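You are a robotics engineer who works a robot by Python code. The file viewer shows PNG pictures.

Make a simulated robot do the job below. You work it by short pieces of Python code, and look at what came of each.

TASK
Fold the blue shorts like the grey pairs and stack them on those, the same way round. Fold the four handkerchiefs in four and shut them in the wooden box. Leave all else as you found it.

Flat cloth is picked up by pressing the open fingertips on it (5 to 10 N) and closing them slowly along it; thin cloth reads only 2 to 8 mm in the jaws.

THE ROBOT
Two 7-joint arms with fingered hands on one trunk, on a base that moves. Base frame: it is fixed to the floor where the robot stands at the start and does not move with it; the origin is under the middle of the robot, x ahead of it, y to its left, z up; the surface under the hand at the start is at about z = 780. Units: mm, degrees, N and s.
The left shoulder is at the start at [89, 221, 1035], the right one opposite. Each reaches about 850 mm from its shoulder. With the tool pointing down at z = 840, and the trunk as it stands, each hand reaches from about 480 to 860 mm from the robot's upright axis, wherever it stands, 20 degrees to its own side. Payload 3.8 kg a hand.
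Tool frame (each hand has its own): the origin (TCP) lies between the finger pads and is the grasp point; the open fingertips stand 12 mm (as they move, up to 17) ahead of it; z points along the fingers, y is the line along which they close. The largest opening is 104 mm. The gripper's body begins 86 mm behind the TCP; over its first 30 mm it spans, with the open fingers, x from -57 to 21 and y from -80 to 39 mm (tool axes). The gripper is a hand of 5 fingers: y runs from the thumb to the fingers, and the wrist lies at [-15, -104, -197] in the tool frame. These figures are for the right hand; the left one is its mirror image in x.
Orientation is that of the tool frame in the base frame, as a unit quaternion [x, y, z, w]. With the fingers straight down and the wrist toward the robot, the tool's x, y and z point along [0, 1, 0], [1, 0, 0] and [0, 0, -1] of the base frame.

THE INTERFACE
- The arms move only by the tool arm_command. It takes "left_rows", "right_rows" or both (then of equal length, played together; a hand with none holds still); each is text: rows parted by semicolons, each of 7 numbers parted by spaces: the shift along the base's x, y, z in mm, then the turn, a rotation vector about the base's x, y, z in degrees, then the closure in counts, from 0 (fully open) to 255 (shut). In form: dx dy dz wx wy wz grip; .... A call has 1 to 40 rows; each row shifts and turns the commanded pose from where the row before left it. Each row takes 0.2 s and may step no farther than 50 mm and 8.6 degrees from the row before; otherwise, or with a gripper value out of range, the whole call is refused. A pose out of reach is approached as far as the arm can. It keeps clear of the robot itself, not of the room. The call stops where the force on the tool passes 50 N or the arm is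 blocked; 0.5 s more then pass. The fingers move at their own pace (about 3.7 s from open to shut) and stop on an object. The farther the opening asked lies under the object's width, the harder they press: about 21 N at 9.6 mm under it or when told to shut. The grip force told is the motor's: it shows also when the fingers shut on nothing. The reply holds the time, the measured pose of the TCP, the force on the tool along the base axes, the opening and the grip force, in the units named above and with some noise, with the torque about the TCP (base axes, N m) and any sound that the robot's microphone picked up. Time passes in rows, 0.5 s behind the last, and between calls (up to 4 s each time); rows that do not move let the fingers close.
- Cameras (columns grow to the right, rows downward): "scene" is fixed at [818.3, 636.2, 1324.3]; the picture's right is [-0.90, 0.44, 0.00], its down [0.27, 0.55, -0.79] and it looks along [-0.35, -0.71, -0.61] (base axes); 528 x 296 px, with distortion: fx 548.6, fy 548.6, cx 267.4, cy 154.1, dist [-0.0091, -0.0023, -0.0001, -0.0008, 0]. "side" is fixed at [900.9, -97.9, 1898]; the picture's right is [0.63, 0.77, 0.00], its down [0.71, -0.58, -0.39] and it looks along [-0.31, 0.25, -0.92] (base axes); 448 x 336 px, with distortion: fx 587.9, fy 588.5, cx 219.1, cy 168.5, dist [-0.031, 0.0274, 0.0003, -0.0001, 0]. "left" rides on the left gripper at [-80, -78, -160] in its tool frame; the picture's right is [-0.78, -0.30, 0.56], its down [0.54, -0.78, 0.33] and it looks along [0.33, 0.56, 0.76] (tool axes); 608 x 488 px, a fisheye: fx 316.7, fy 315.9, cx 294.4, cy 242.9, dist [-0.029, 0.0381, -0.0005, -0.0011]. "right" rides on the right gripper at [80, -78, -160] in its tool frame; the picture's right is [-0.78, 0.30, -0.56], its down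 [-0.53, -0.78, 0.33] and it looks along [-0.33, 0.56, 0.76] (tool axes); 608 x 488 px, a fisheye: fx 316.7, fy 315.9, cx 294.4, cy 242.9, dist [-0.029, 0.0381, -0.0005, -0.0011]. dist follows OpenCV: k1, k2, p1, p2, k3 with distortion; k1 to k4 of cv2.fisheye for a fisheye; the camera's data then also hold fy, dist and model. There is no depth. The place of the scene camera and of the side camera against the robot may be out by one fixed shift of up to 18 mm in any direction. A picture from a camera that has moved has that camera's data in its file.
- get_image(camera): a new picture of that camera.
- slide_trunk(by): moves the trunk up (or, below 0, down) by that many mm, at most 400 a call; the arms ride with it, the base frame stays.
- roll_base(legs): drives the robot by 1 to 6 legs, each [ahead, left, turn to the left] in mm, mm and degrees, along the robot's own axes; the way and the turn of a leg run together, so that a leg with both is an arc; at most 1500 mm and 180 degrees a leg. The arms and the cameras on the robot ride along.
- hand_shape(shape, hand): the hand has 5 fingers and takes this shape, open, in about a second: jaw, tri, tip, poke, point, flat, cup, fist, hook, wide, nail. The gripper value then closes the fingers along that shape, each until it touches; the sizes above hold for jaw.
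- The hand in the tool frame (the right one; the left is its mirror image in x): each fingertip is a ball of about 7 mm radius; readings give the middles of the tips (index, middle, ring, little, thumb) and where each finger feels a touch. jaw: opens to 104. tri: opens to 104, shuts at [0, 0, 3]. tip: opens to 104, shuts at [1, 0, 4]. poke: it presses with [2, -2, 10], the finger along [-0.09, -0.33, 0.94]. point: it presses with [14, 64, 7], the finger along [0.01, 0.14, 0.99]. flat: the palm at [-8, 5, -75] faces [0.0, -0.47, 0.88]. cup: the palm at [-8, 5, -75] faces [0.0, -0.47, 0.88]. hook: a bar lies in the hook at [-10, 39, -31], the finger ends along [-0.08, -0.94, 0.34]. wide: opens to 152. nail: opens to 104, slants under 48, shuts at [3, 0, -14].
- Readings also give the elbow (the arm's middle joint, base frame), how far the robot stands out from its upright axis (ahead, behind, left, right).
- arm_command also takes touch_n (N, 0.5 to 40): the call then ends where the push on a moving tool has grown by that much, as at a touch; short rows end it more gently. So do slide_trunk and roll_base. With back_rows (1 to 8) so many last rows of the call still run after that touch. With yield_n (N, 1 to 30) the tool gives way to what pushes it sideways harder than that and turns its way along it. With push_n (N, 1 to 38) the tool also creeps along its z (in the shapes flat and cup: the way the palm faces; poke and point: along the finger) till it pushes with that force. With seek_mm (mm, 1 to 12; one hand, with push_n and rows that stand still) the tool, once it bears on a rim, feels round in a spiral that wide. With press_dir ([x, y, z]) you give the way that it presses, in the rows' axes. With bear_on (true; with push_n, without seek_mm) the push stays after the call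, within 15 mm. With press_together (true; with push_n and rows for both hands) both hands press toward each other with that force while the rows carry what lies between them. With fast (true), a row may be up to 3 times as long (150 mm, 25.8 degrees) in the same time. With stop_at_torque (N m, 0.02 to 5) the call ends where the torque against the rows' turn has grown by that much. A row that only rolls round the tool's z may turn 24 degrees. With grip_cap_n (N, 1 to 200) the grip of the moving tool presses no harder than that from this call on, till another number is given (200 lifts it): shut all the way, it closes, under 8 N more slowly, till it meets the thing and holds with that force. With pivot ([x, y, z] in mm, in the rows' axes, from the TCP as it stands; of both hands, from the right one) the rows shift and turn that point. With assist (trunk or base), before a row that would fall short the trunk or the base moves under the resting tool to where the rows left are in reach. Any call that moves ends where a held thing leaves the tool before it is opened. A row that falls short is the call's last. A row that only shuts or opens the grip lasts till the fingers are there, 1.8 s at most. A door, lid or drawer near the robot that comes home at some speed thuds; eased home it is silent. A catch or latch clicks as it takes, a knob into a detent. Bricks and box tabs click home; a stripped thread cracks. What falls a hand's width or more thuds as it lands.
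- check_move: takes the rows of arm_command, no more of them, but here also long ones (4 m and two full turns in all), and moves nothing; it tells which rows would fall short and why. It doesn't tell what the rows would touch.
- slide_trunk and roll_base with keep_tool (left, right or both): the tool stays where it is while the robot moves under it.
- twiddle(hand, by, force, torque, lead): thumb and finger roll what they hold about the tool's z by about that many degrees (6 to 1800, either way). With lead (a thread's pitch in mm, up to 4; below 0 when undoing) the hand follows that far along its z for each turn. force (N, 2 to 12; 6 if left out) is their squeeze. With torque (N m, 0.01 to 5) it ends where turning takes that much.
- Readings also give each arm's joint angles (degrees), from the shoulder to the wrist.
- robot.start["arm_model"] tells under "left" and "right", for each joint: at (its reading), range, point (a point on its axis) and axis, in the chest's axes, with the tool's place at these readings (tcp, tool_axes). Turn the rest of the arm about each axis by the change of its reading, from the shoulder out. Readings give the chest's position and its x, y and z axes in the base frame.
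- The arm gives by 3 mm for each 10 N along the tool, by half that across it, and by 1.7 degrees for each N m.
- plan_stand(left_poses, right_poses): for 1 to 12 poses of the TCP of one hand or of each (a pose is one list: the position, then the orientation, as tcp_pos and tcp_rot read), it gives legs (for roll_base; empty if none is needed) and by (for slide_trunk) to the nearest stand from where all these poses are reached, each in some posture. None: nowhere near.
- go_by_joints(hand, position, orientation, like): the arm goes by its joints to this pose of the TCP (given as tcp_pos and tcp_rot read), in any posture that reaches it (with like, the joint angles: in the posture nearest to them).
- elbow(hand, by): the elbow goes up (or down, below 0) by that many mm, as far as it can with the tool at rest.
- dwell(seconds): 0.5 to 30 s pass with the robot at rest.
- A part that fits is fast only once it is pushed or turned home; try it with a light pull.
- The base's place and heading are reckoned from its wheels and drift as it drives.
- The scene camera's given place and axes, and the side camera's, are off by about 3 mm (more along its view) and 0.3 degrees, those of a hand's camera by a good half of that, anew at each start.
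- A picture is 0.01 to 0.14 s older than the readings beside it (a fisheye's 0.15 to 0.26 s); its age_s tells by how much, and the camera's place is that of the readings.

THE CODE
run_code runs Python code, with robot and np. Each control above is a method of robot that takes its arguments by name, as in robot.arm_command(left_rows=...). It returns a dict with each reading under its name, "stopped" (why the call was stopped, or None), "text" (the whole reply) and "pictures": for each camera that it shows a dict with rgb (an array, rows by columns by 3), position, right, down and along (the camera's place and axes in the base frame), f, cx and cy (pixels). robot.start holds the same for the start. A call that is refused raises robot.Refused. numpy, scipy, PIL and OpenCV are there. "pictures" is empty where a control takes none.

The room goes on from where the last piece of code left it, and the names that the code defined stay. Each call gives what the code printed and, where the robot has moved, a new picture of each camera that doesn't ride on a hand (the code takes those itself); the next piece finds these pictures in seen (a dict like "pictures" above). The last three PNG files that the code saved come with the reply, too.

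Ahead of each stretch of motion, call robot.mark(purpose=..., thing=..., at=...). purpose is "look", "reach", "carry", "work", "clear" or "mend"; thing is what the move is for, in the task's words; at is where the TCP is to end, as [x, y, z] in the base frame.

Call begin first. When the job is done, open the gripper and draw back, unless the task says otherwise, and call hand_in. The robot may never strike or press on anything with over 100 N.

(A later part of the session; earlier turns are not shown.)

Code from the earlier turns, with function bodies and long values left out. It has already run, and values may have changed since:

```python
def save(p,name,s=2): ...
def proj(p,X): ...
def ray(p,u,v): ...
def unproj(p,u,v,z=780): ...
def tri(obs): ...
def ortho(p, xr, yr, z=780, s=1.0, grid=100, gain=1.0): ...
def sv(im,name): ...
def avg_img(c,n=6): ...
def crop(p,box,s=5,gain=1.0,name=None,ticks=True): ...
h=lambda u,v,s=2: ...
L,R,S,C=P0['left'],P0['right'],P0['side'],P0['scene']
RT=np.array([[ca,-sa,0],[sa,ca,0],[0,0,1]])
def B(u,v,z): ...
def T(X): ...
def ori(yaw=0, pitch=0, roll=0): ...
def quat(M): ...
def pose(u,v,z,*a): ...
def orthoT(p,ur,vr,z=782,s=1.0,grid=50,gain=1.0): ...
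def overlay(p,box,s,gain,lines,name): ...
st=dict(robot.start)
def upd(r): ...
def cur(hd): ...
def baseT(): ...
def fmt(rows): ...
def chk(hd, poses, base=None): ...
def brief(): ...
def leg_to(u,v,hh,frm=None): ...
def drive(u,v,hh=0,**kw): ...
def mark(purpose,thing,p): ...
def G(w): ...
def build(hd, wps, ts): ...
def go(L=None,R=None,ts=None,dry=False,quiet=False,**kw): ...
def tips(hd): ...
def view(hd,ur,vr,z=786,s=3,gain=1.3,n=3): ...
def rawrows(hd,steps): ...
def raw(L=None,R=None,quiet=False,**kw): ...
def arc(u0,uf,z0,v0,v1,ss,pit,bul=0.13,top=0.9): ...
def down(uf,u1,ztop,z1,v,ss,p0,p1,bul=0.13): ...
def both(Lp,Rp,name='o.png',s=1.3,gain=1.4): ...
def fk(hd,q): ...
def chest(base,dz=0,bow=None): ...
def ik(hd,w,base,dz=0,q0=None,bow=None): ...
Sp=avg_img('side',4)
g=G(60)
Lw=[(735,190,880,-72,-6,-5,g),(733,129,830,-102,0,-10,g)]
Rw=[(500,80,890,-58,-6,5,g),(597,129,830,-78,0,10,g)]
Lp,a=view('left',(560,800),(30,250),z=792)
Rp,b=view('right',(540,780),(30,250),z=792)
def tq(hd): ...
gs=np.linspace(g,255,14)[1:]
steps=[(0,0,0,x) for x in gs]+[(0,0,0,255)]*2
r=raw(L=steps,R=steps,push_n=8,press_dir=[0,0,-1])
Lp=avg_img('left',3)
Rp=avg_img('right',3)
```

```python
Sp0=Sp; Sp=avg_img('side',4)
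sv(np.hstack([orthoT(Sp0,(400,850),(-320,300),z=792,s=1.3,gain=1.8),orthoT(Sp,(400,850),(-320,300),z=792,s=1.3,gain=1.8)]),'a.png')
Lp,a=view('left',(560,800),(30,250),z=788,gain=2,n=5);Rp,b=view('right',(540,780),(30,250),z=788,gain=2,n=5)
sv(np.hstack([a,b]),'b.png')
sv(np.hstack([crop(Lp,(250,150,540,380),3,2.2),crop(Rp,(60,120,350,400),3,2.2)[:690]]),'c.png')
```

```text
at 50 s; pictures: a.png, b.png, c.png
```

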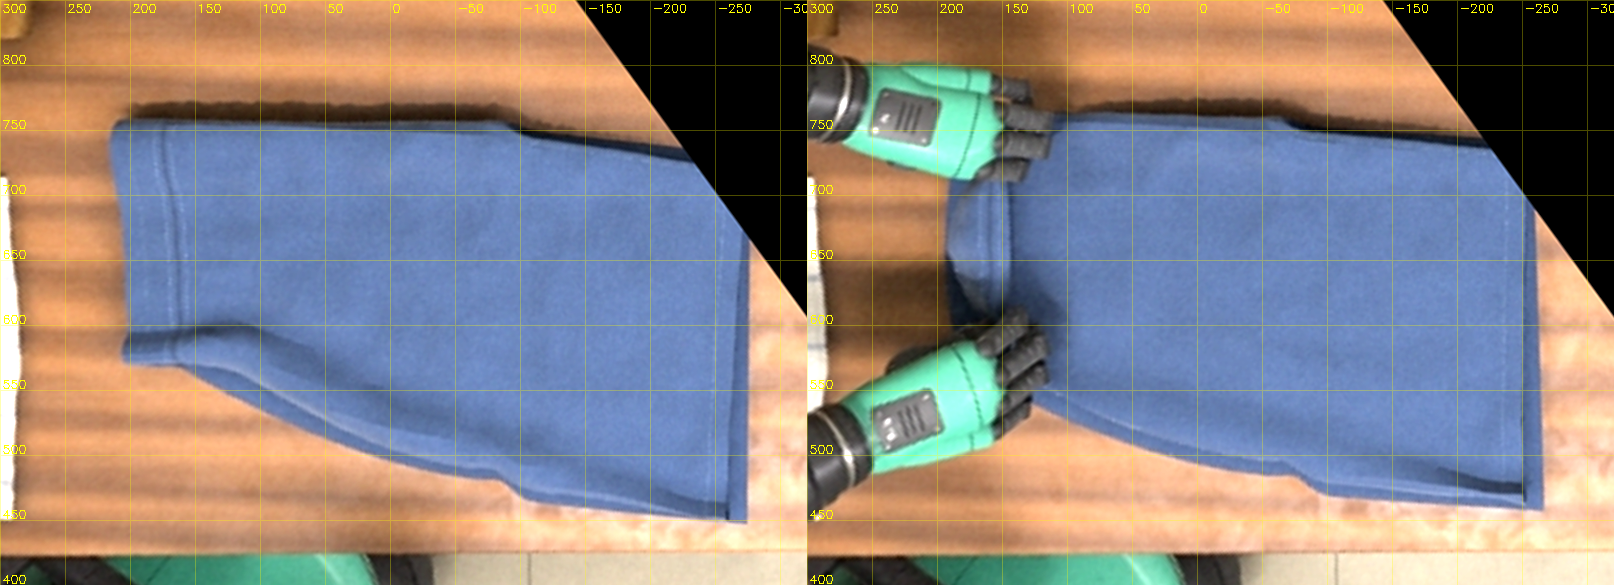

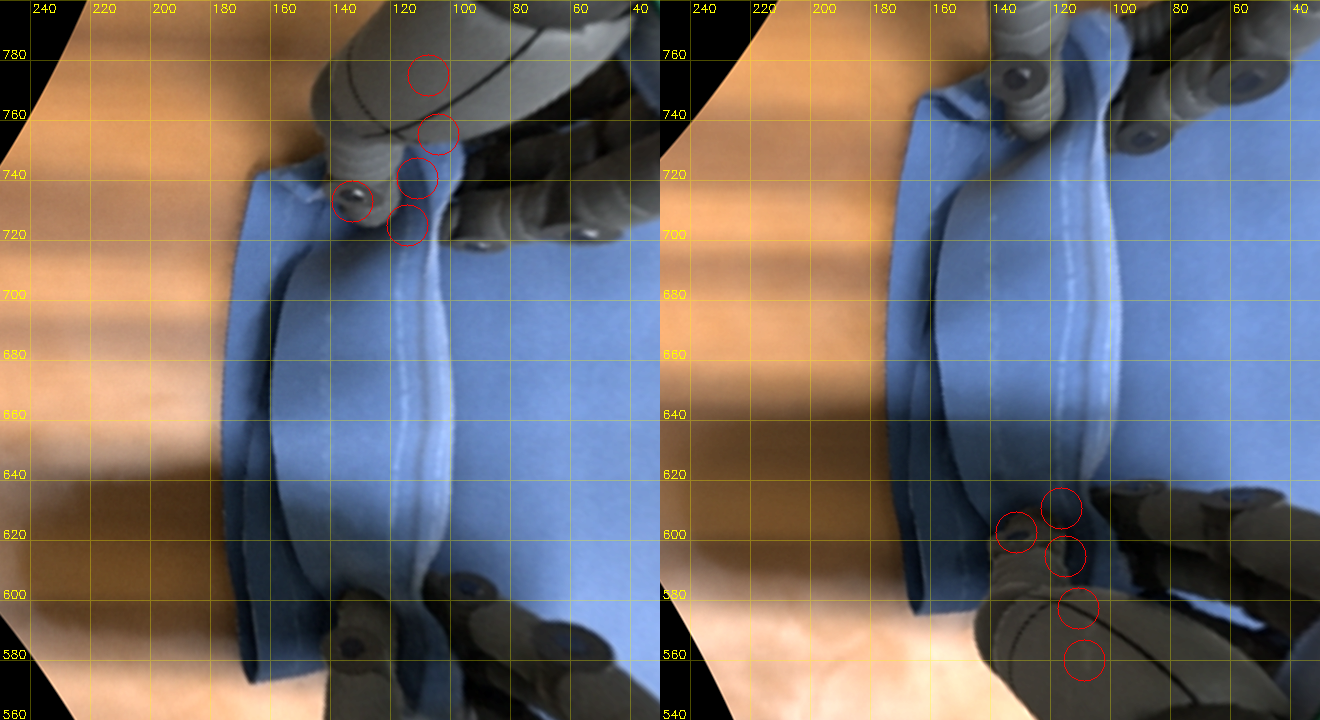

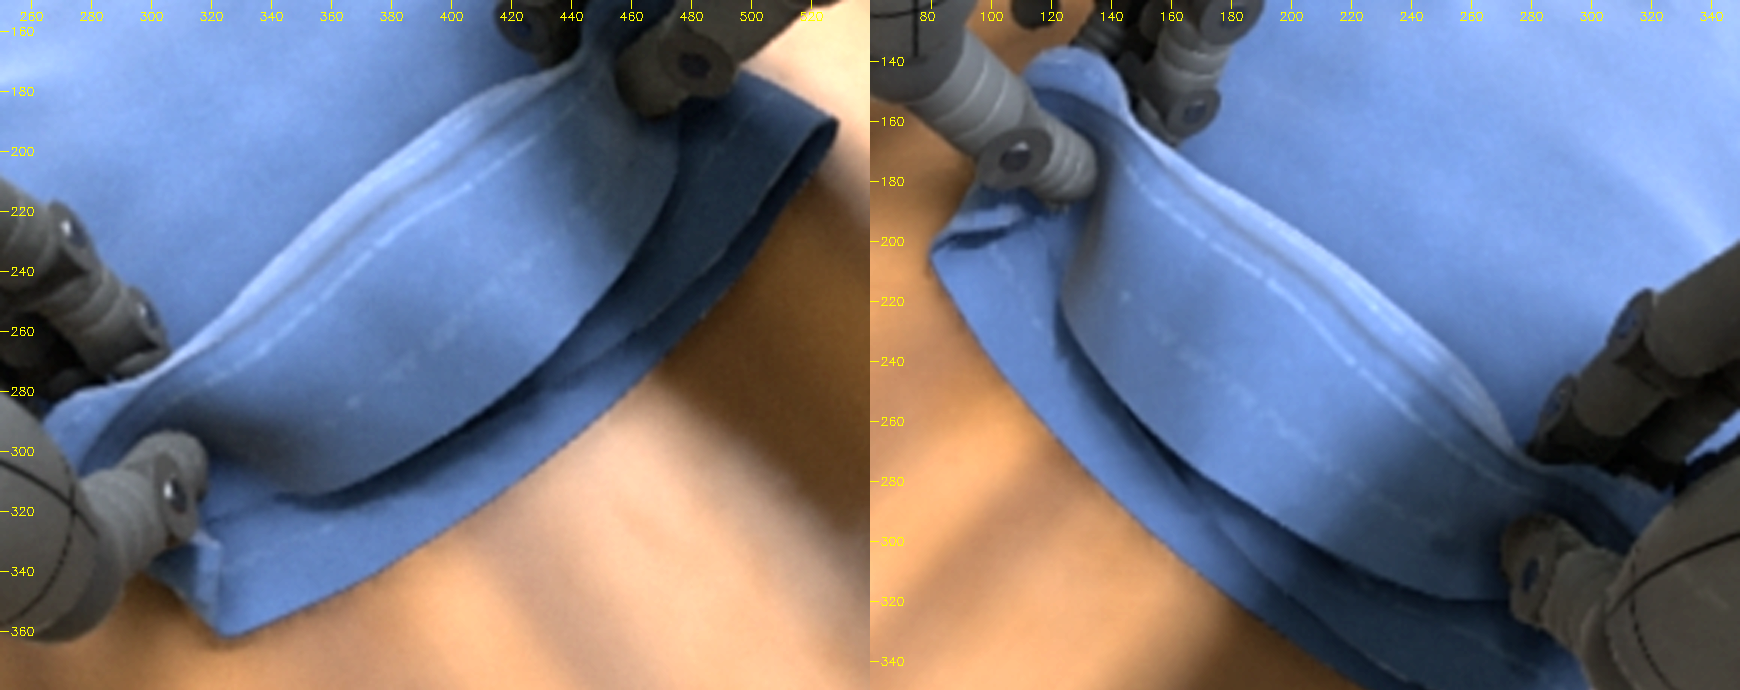

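```python
mark('carry','blue shorts',(734,105,850))
steps=[(0,0,5,255),(0,-3,10,255),(0,-7,14,255),(0,-8,16,255),(0,-5,12,255)]
r=raw(L=steps,R=steps)
Lp=avg_img('left',3);Rp=avg_img('right',3);both(Lp,Rp,gain=1.7)
sv(np.hstack([crop(Lp,(250,120,560,420),2.6,2.2),crop(Rp,(50,120,360,420),2.6,2.2)]),'c.png')
```

```text
t51.3 base[152.  444.2 -39.4] l: p[734.2 106.2 848.3] F[-1.7 -0.4 -0.2] w12.4 gf21.0 | r: p[601.3 106.4 851.7] F[ 1.6 -0.1 -0.3] w7.6 gf21.5
at 51 s; pictures: scene, side, o.png, c.png
```

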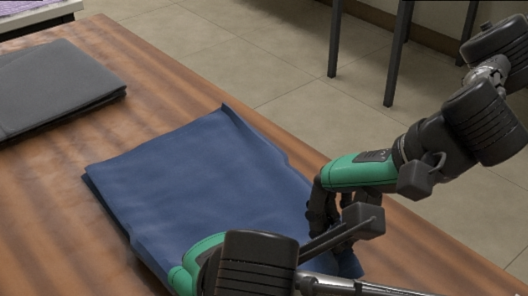

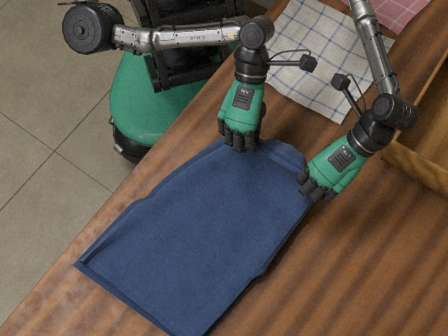

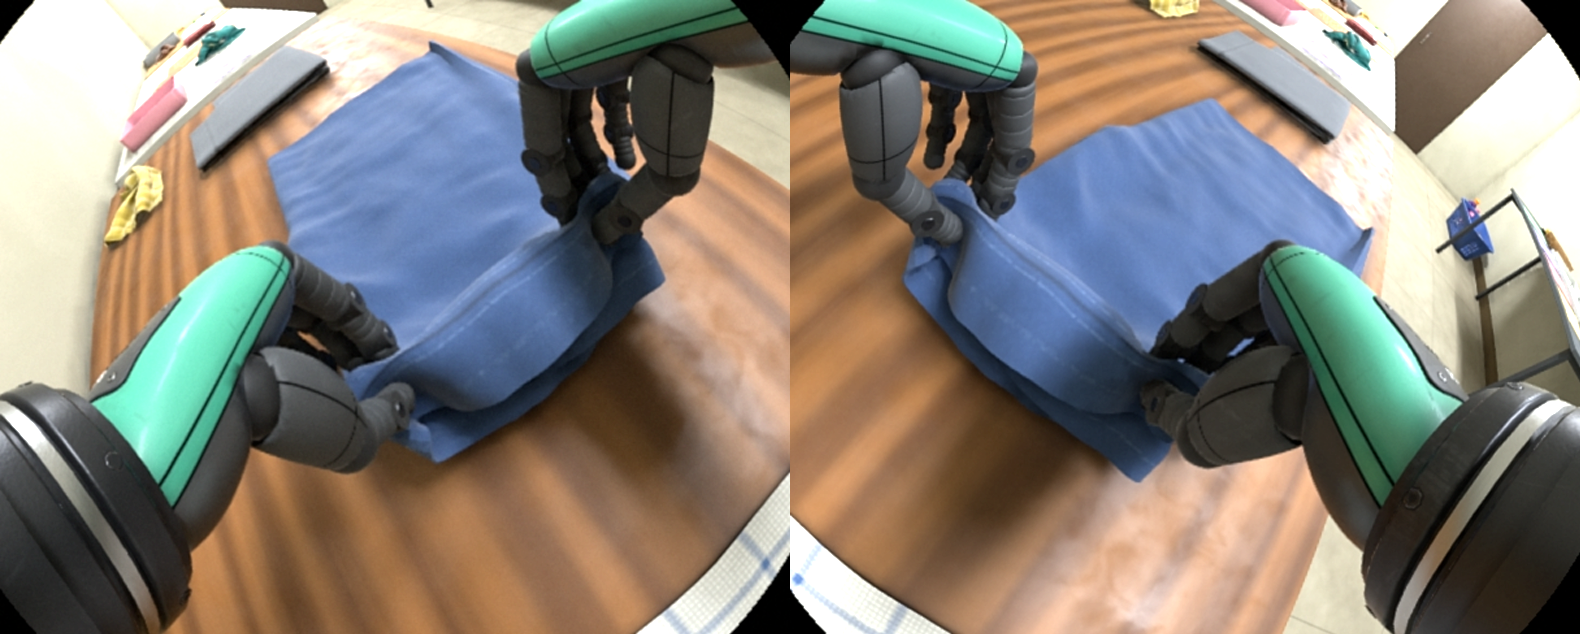

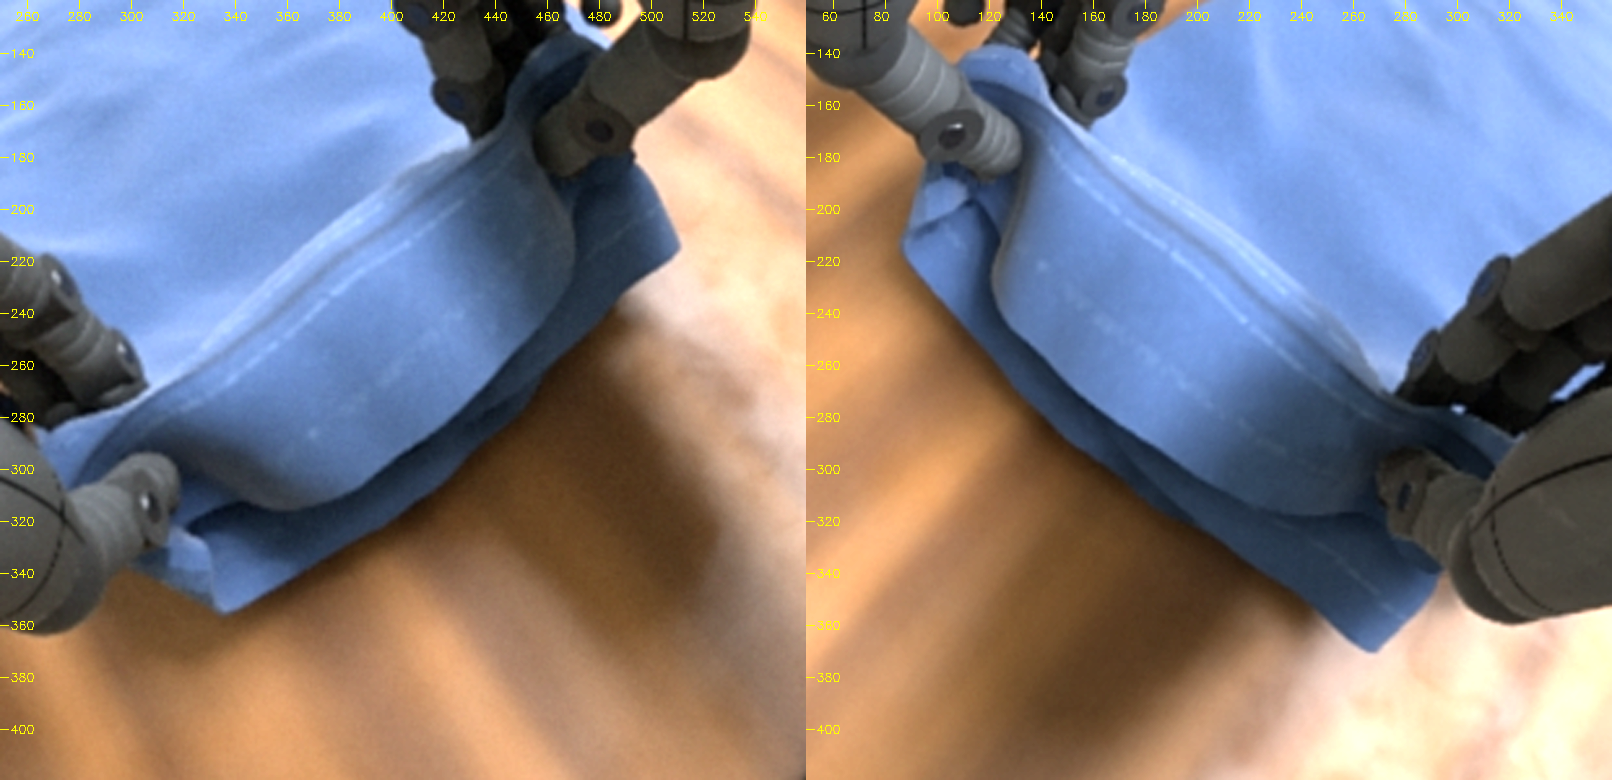

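```python
def triT(*obs):
    X,e=tri(obs); return T(X),np.round(e,1)
print('near',triT((Lp,511,214),(Rp,268,370)),'far',triT((Lp,336,355),(Rp,87,213)))
Cp=avg_img('scene',5); crop(Cp,(230,150,430,296),6,2.2,'a.png')
```

```text
near (array([581.9, 140. , 814.8]), array([1.2, 1.2])) far (array([733.1, 146.4, 849.6]), array([1.2, 1.2]))
at 51 s; pictures: a.png
```

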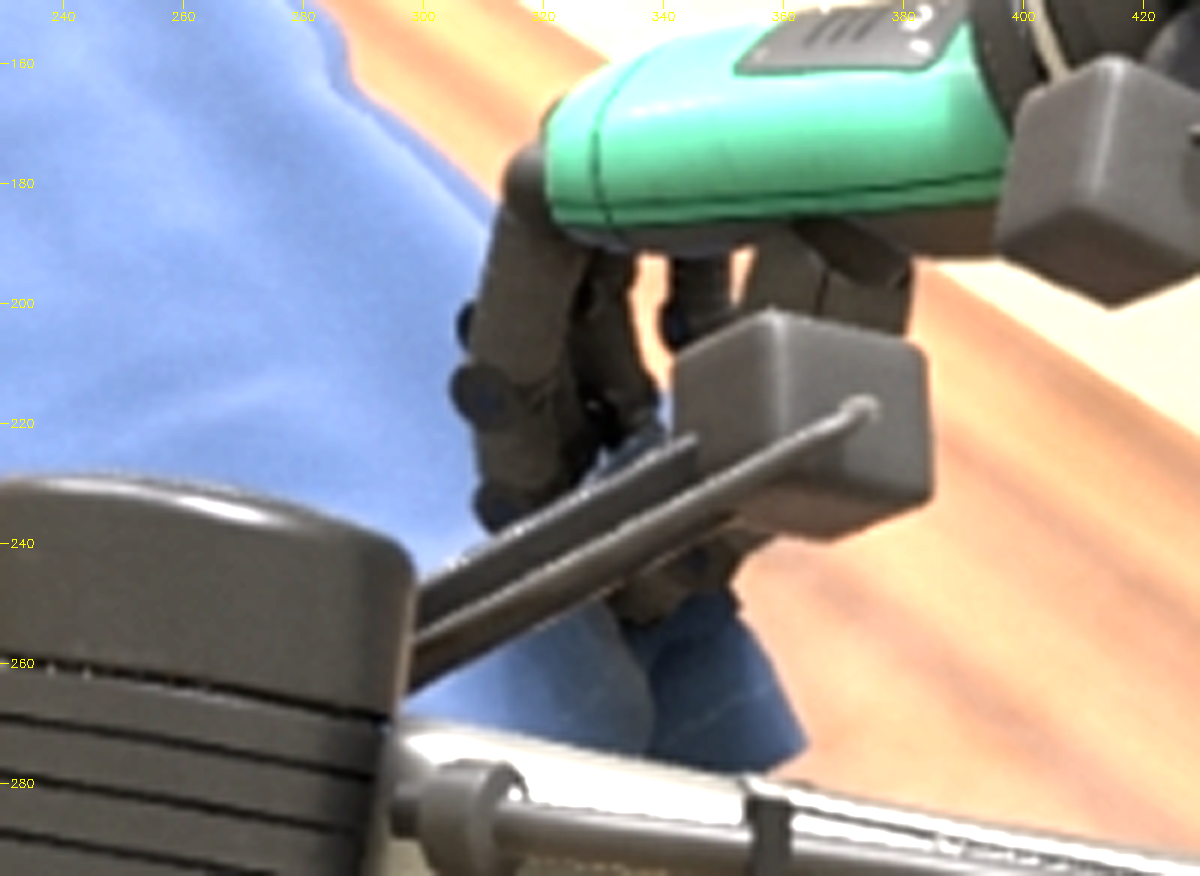

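```python
mark('carry','blue shorts',(734,60,990))
Lw=(734,60,990,-100,8,-10,255);Rw=(601,60,993,-80,8,10,255)
go(L=Lw,R=Rw,ts=7)
Lp=avg_img('left',3);Rp=avg_img('right',3);both(Lp,Rp,gain=1.5)
sv(np.hstack([crop(Lp,(250,120,560,420),2.6,2.0),crop(Rp,(50,120,360,420),2.6,2.0)]),'c.png')
```

```text
t53.3 base[152.  444.2 -39.4] l: p[733.9  59.7 989.1] F[-1.4 -0.2 -0.7] w8.9 gf20.8 | r: p[601.   59.4 992.3] F[ 1.7 -0.3 -0.9] w7.3 gf20.7
at 54 s; pictures: scene, side, o.png, c.png
```

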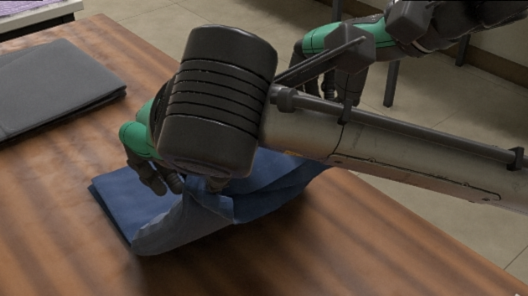

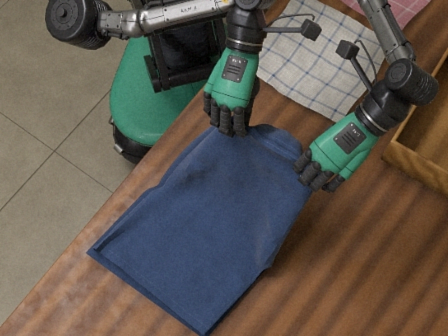

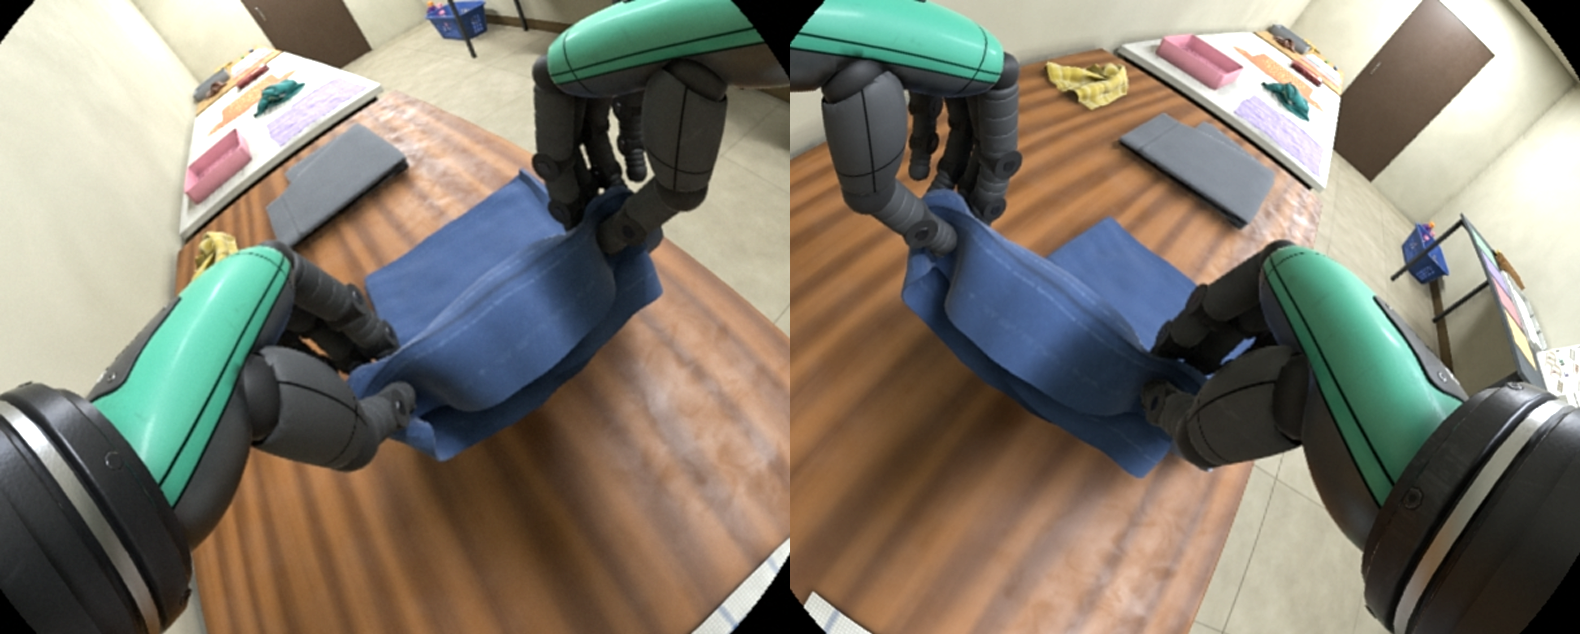

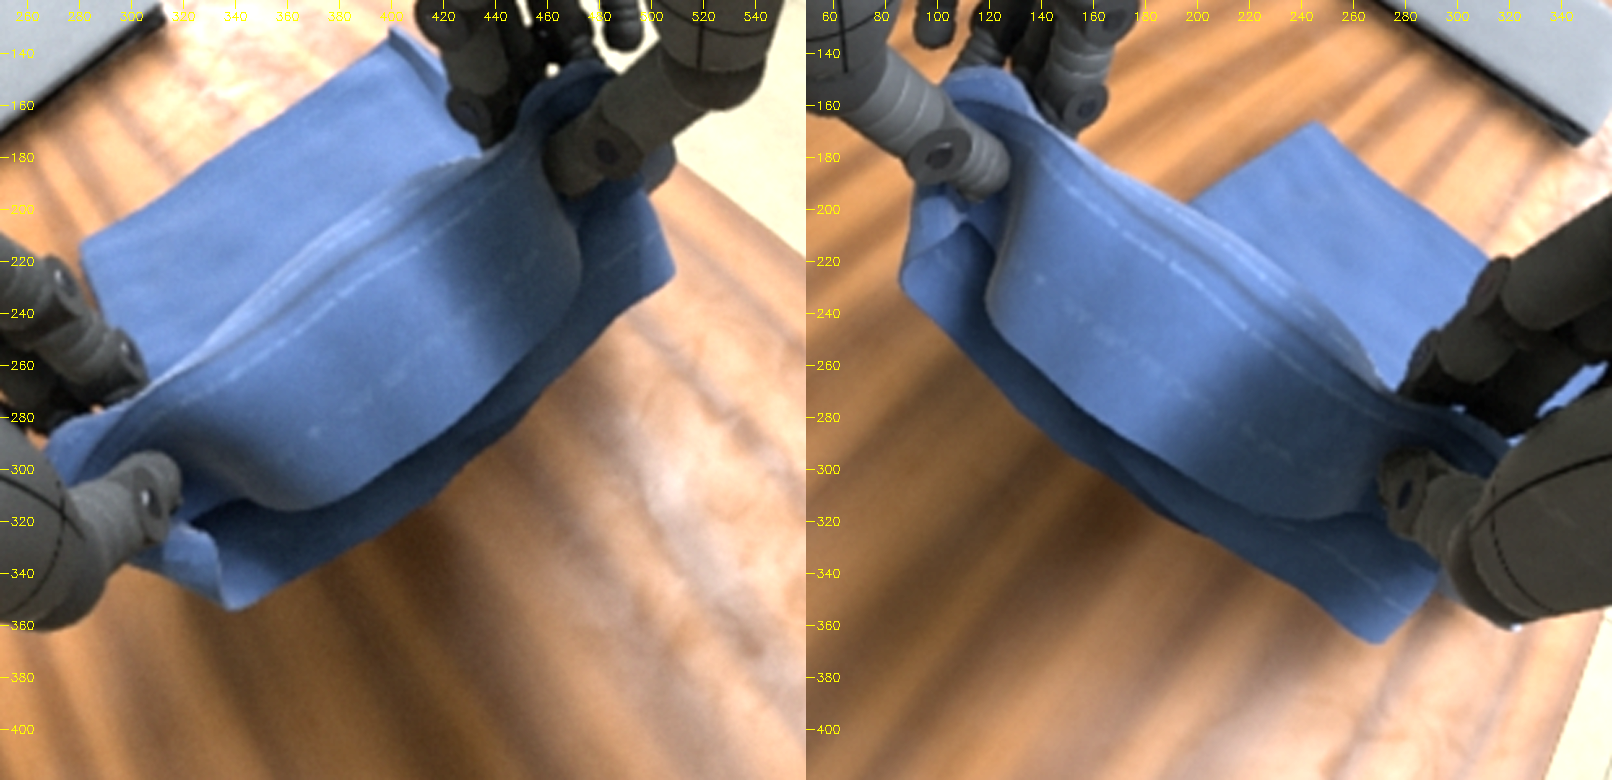

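```python
def pair(u,v,z,yaw,pitch,half=66.5,toe=10,roll=10,g=255,dz=0):
    c,s=np.cos(np.radians(yaw)),np.sin(np.radians(yaw))
    return (u-s*half,v+c*half,z,yaw-toe,pitch,-roll,g),(u+s*half,v-c*half,z+dz,yaw+toe,pitch,roll,g)
def camgap(l,r):
    a=np.array(l[:3])+RT.T@ori(*l[3:6])@[-80,-78,-160]; b=np.array(r[:3])+RT.T@ori(*r[3:6])@[80,-78,-160]; return np.linalg.norm(a-b)
bu,bv,bh=baseT(); c_,s_=np.cos(np.radians(bh)),np.sin(np.radians(bh))
ah,lf=610,-40
hu,hv=bu+ah*c_-lf*s_,bv+ah*s_+lf*c_
W=[pair(660,30,1120,-80,15,dz=3),pair(640,15,1225,-65,25,dz=3),pair(hu,hv,1255,bh,30,dz=3)]
print(hu,hv,[round(camgap(*w)) for w in W])
go(L=[w[0] for w in W],R=[w[1] for w in W],ts=[7,13,20],dry=True)
base=(170,-440,0)
WP=[pair(780,-483,1255,0,30),pair(770,-483,1200,0,25),pair(670,-483,1110,0,15),pair(575,-483,1010,0,0),pair(670,-483,940,0,-15,toe=5,roll=14),pair(763,-483,840,0,-28,toe=0,roll=16)]
print([round(camgap(*w)) for w in WP])
for i,hd in enumerate(('left','right')):
    print(chk(hd,[W[0][i][:6],W[1][i][:6]][:0]+[w[i][:6] for w in WP],base).split('\n')[0])
    for w in WP: print('  ',ik(hd,w[i],(150,-440,0),dz=88,bow=9.4,q0=[70,40,-40,100,50,-80,30]))
```

```text
597.9637247186364 26.138843152048356 [74, 82, 86]
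left max step 21.1 3.7
right max step 21.8 3.7
every row is in reach
[86, 82, 74, 60, 61, 67]
left hand would fall short: row 3, 4, 5, 6 (row 3: the arm would meet the other arm; short by 70.0 mm and 5.0 degrees; another posture of the arm reaches the last pose; with assist the robot looks for a place from which the rows are in reach)
   (array([ 98.2,  25. , -46.1,  97.9,  45.3, -83.3,  47. ]), np.float64(0.001720252218606585), array([ 514. , -114.6, 1142.4]))
   (array([ 93.4,  27.6, -47.8, 102.8,  46.3, -84.5,  49.9]), np.float64(0.0017877827587081925), array([ 509.6, -103.2, 1119.2]))
   (array([ 90.2,  37.7, -54.5, 123.9,  54.2, -90.8,  65.9]), np.float64(0.0035733432656204454), array([ 485.3,  -59.2, 1105.5]))
   (array([ 87.1,  42.8, -63.3, 137.1,  61.7, -93.5,  79.5]), np.float64(0.008790695971248031), array([ 469.9,  -40. , 1091.2]))
   (array([ 76.4,  34.8, -61. , 109.9,  62.1, -89.3,  66.7]), np.float64(0.0023445281816354808), array([ 479.9,  -73.5, 1041.4]))
   (array([ 71. ,  18.4, -57.1,  71.3,  59.6, -85. ,  50.5]), np.float64(0.00207715640365049), array([ 498.4, -150.2, 1006.6]))
every row is in reach
   (array([ 93.8,  36.5, -39.5, 101.7,  52.7, -81.3,  39.7]), np.float64(0.0012705333213661838), array([ 487.2, -819.5, 1126.5]))
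   (array([ 88.4,  39.5, -40.5, 106.7,  53.8, -82. ,  42.3]), np.float64(0.0012677951685158282), array([ 477.7, -831.9, 1104.5]))
   (array([ 81. ,  52.5, -42.5, 128.5,  61.5, -86.3,  56. ]), np.float64(0.003860467696439707), array([ 430.8, -880.6, 1087.3]))
   (array([ 73.6,  61.5, -47. , 142.9,  68.1, -87.9,  66.4]), np.float64(0.014002948251169111), array([ 391.6, -907.4, 1077. ]))
   (array([ 70.8,  48.4, -53.6, 114.5,  67.3, -87.1,  57.6]), np.float64(0.00191599215237462), array([ 434.3, -863.7, 1041.6]))
   (array([ 68.7,  29.6, -54.1,  76.2,  63.9, -85.2,  44.1]), np.float64(0.0016837045925831046), array([ 477.4, -784.7, 1006.8]))
at 54 s; pictures: scene, side
```

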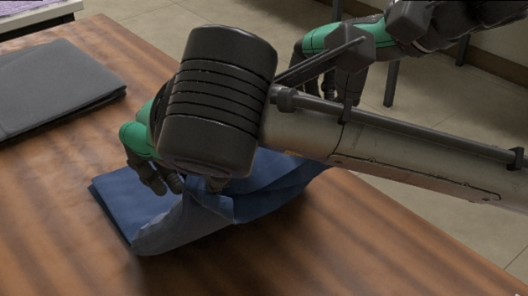

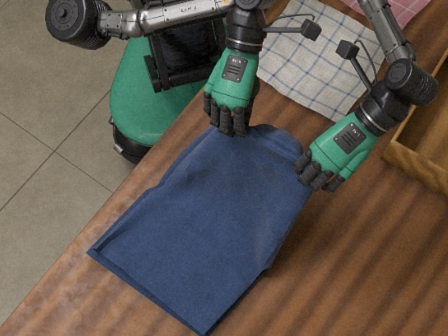

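```python
mark('carry','blue shorts',W[-1][0])
go(L=[w[0] for w in W],R=[w[1] for w in W],ts=[7,13,21])
Lp=avg_img('left',3);Rp=avg_img('right',3);both(Lp,Rp,gain=1.3)
Cp=avg_img('scene',3);save(Cp,'b.png',2.5)
```

```text
t58.3 base[155.8 444.2 -39.3] l: p[ 641.1   77.3 1255.4] F[-1.  -0.3 -1.4] w8.4 gf21.4 | r: p[ 556.1  -25.1 1258. ] F[ 0.6  0.7 -1.7] w7.0 gf20.9
at 60 s; pictures: scene, side, o.png, b.png
```

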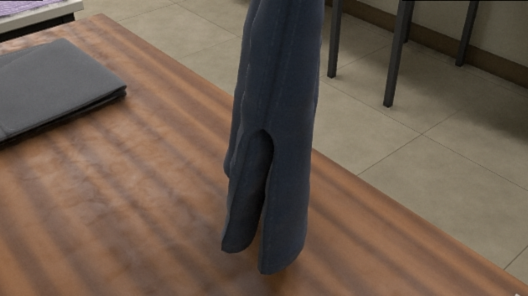

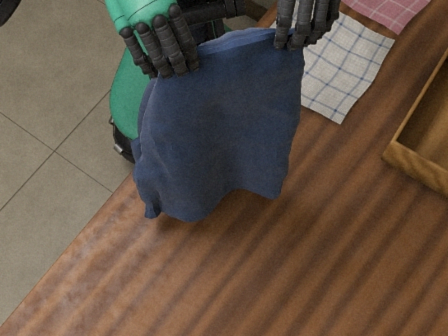

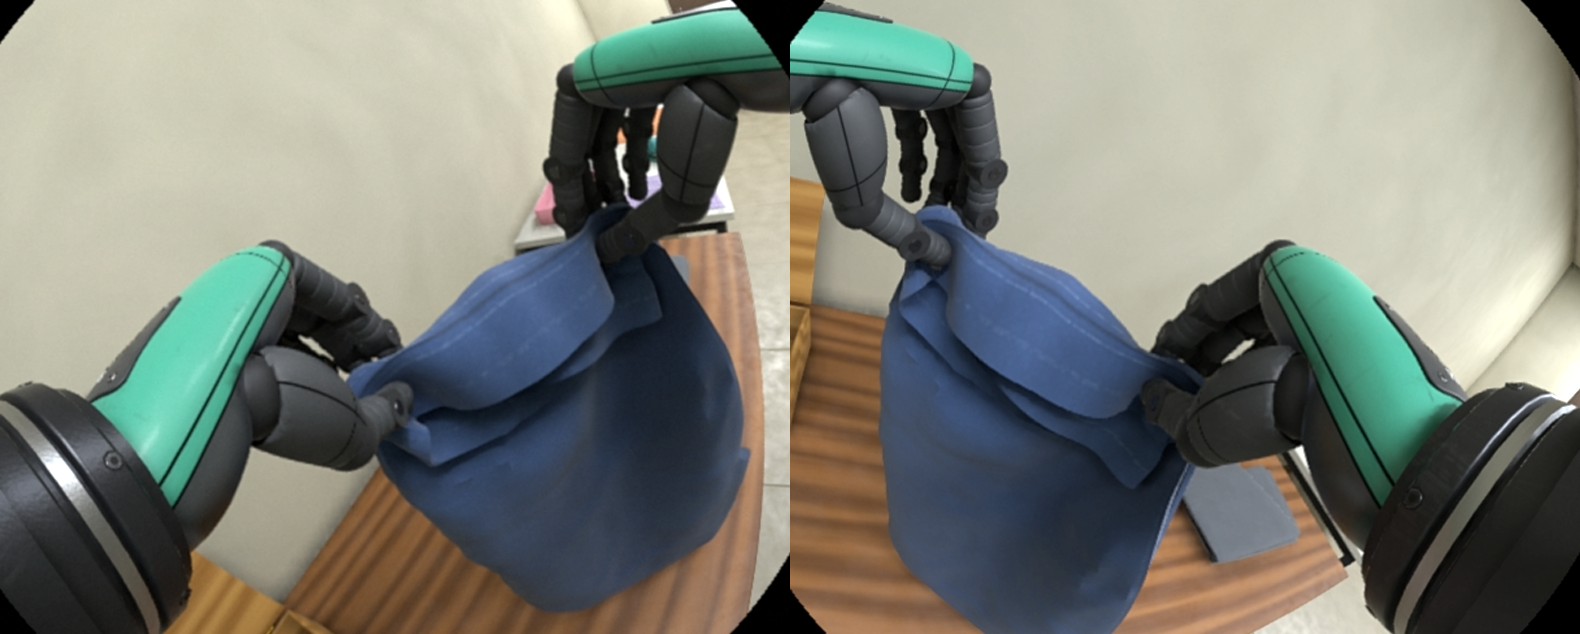

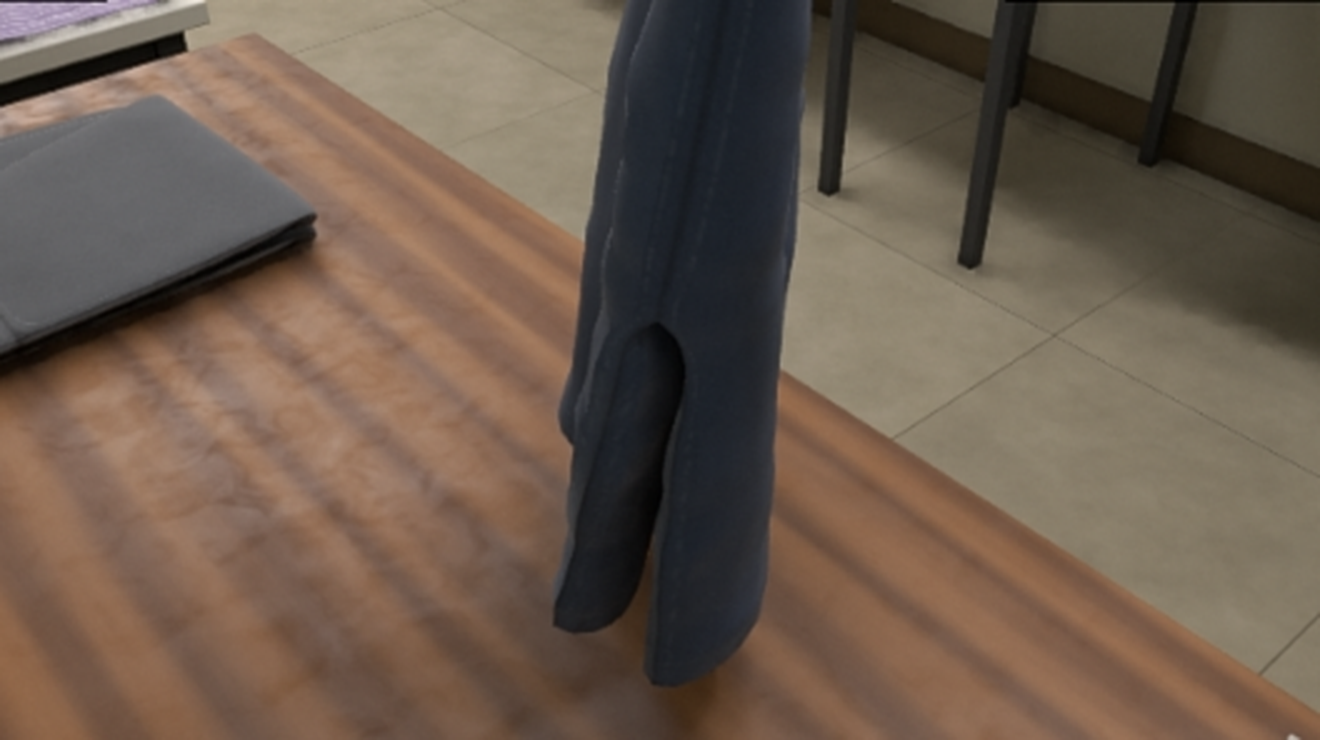

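```python
Sp=avg_img('side',5);Cp=avg_img('scene',5)
sv(np.hstack([crop(Sp,(110,20,320,240),4,2.4),crop(Cp,(190,76,340,296),4,2.4)]),'a.png')
print(triT((Sp,282,196),(Cp,222,250)))
sv(np.hstack([orthoT(Sp,(350,750),(-250,200),z=850,s=1.2,gain=2.2),orthoT(Lp,(350,750),(-250,200),z=850,s=1.2,gain=1.8),orthoT(Rp,(350,750),(-250,200),z=850,s=1.2,gain=1.8)]),'b.png')
```

```text
(array([715.3,  61.2, 862.8]), array([1.4, 1.4]))
at 60 s; pictures: a.png, b.png
```

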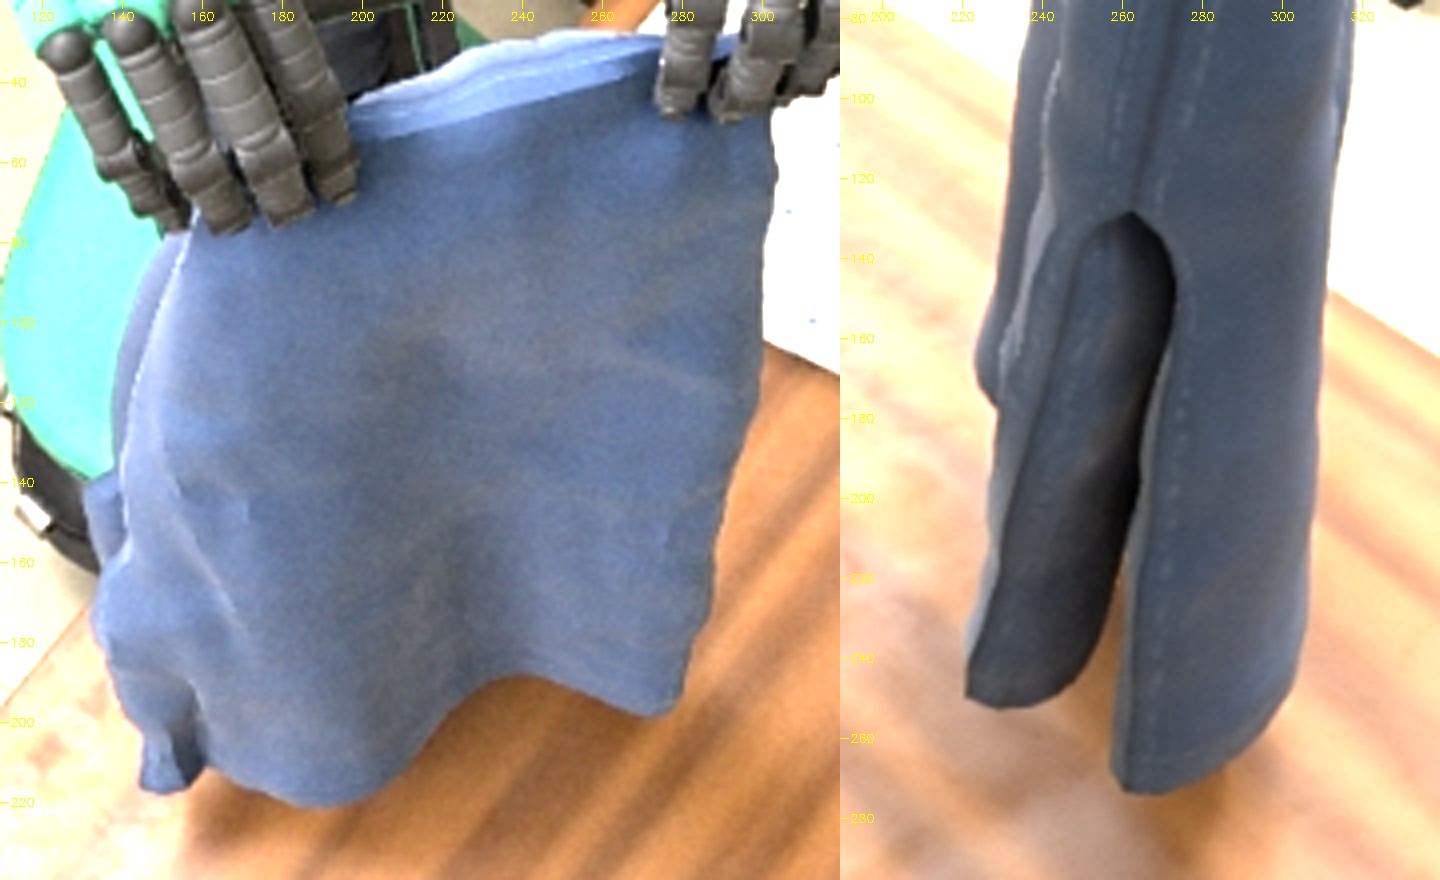

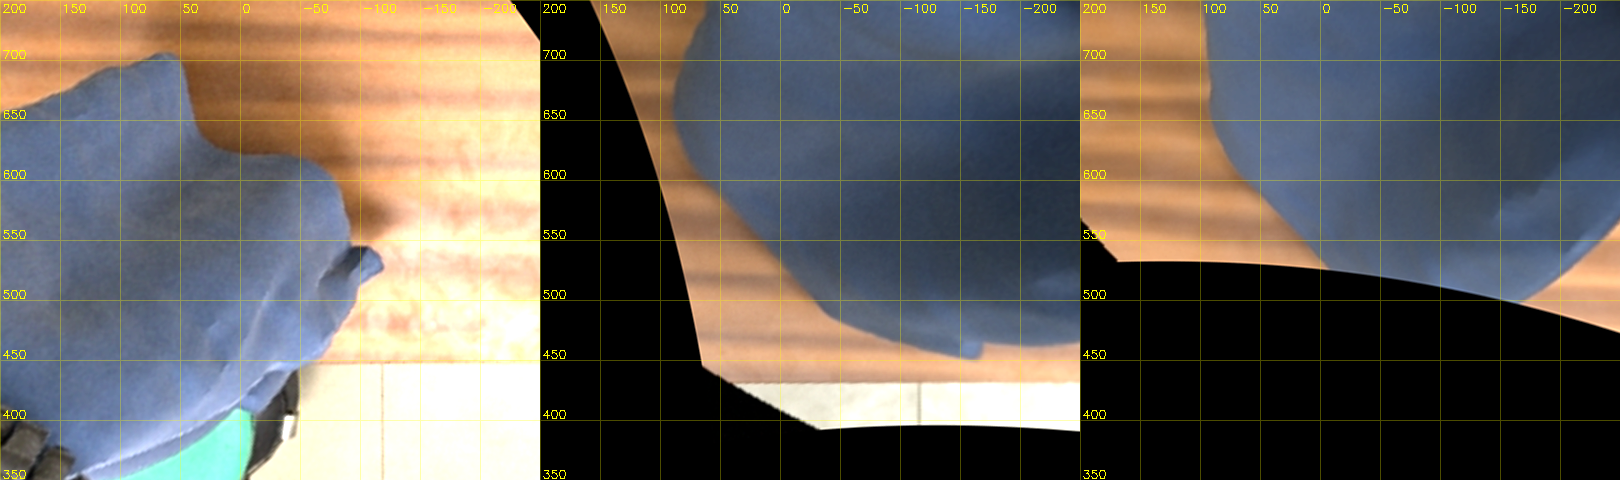

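```python
print('legs of the other table',T(unproj(C,331,77,0)),T(unproj(C,388,106,0)),T(unproj(C,460,65,0)))
lg=T(unproj(C,388,106,0))
assert np.hypot(lg[0]-120,lg[1]+440)>650
mark('carry','blue shorts',(775,-415,1255))
r=drive(165,-450,0)
r=upd(robot.dwell(seconds=0.5))
Lp=avg_img('left',3);Rp=avg_img('right',3);both(Lp,Rp,gain=1.3)
Cp=avg_img('scene',3);save(Cp,'b.png',2.5)
sv(np.hstack([orthoT(Lp,(400,1000),(-850,-250),z=810,s=1.2,gain=1.5),orthoT(Rp,(400,1000),(-850,-250),z=810,s=1.2,gain=1.5)]),'a.png')
```

```text
legs of the other table [ -785.7 -1125.4     0. ] [-791.8 -783.1    0. ] [-1356.7  -787.3     0. ]
t65.2 base[ 162.8 -451.5    1.7] l: p[ 774.5 -408.9 1254.9] F[-0.7 -1.  -2.1] w8.1 gf21.1 | r: p[ 777.3 -542.2 1257.8] F[ 0.   0.8 -0.8] w7.0 gf21.2
at 67 s; pictures: scene, side, o.png, b.png, a.png
```

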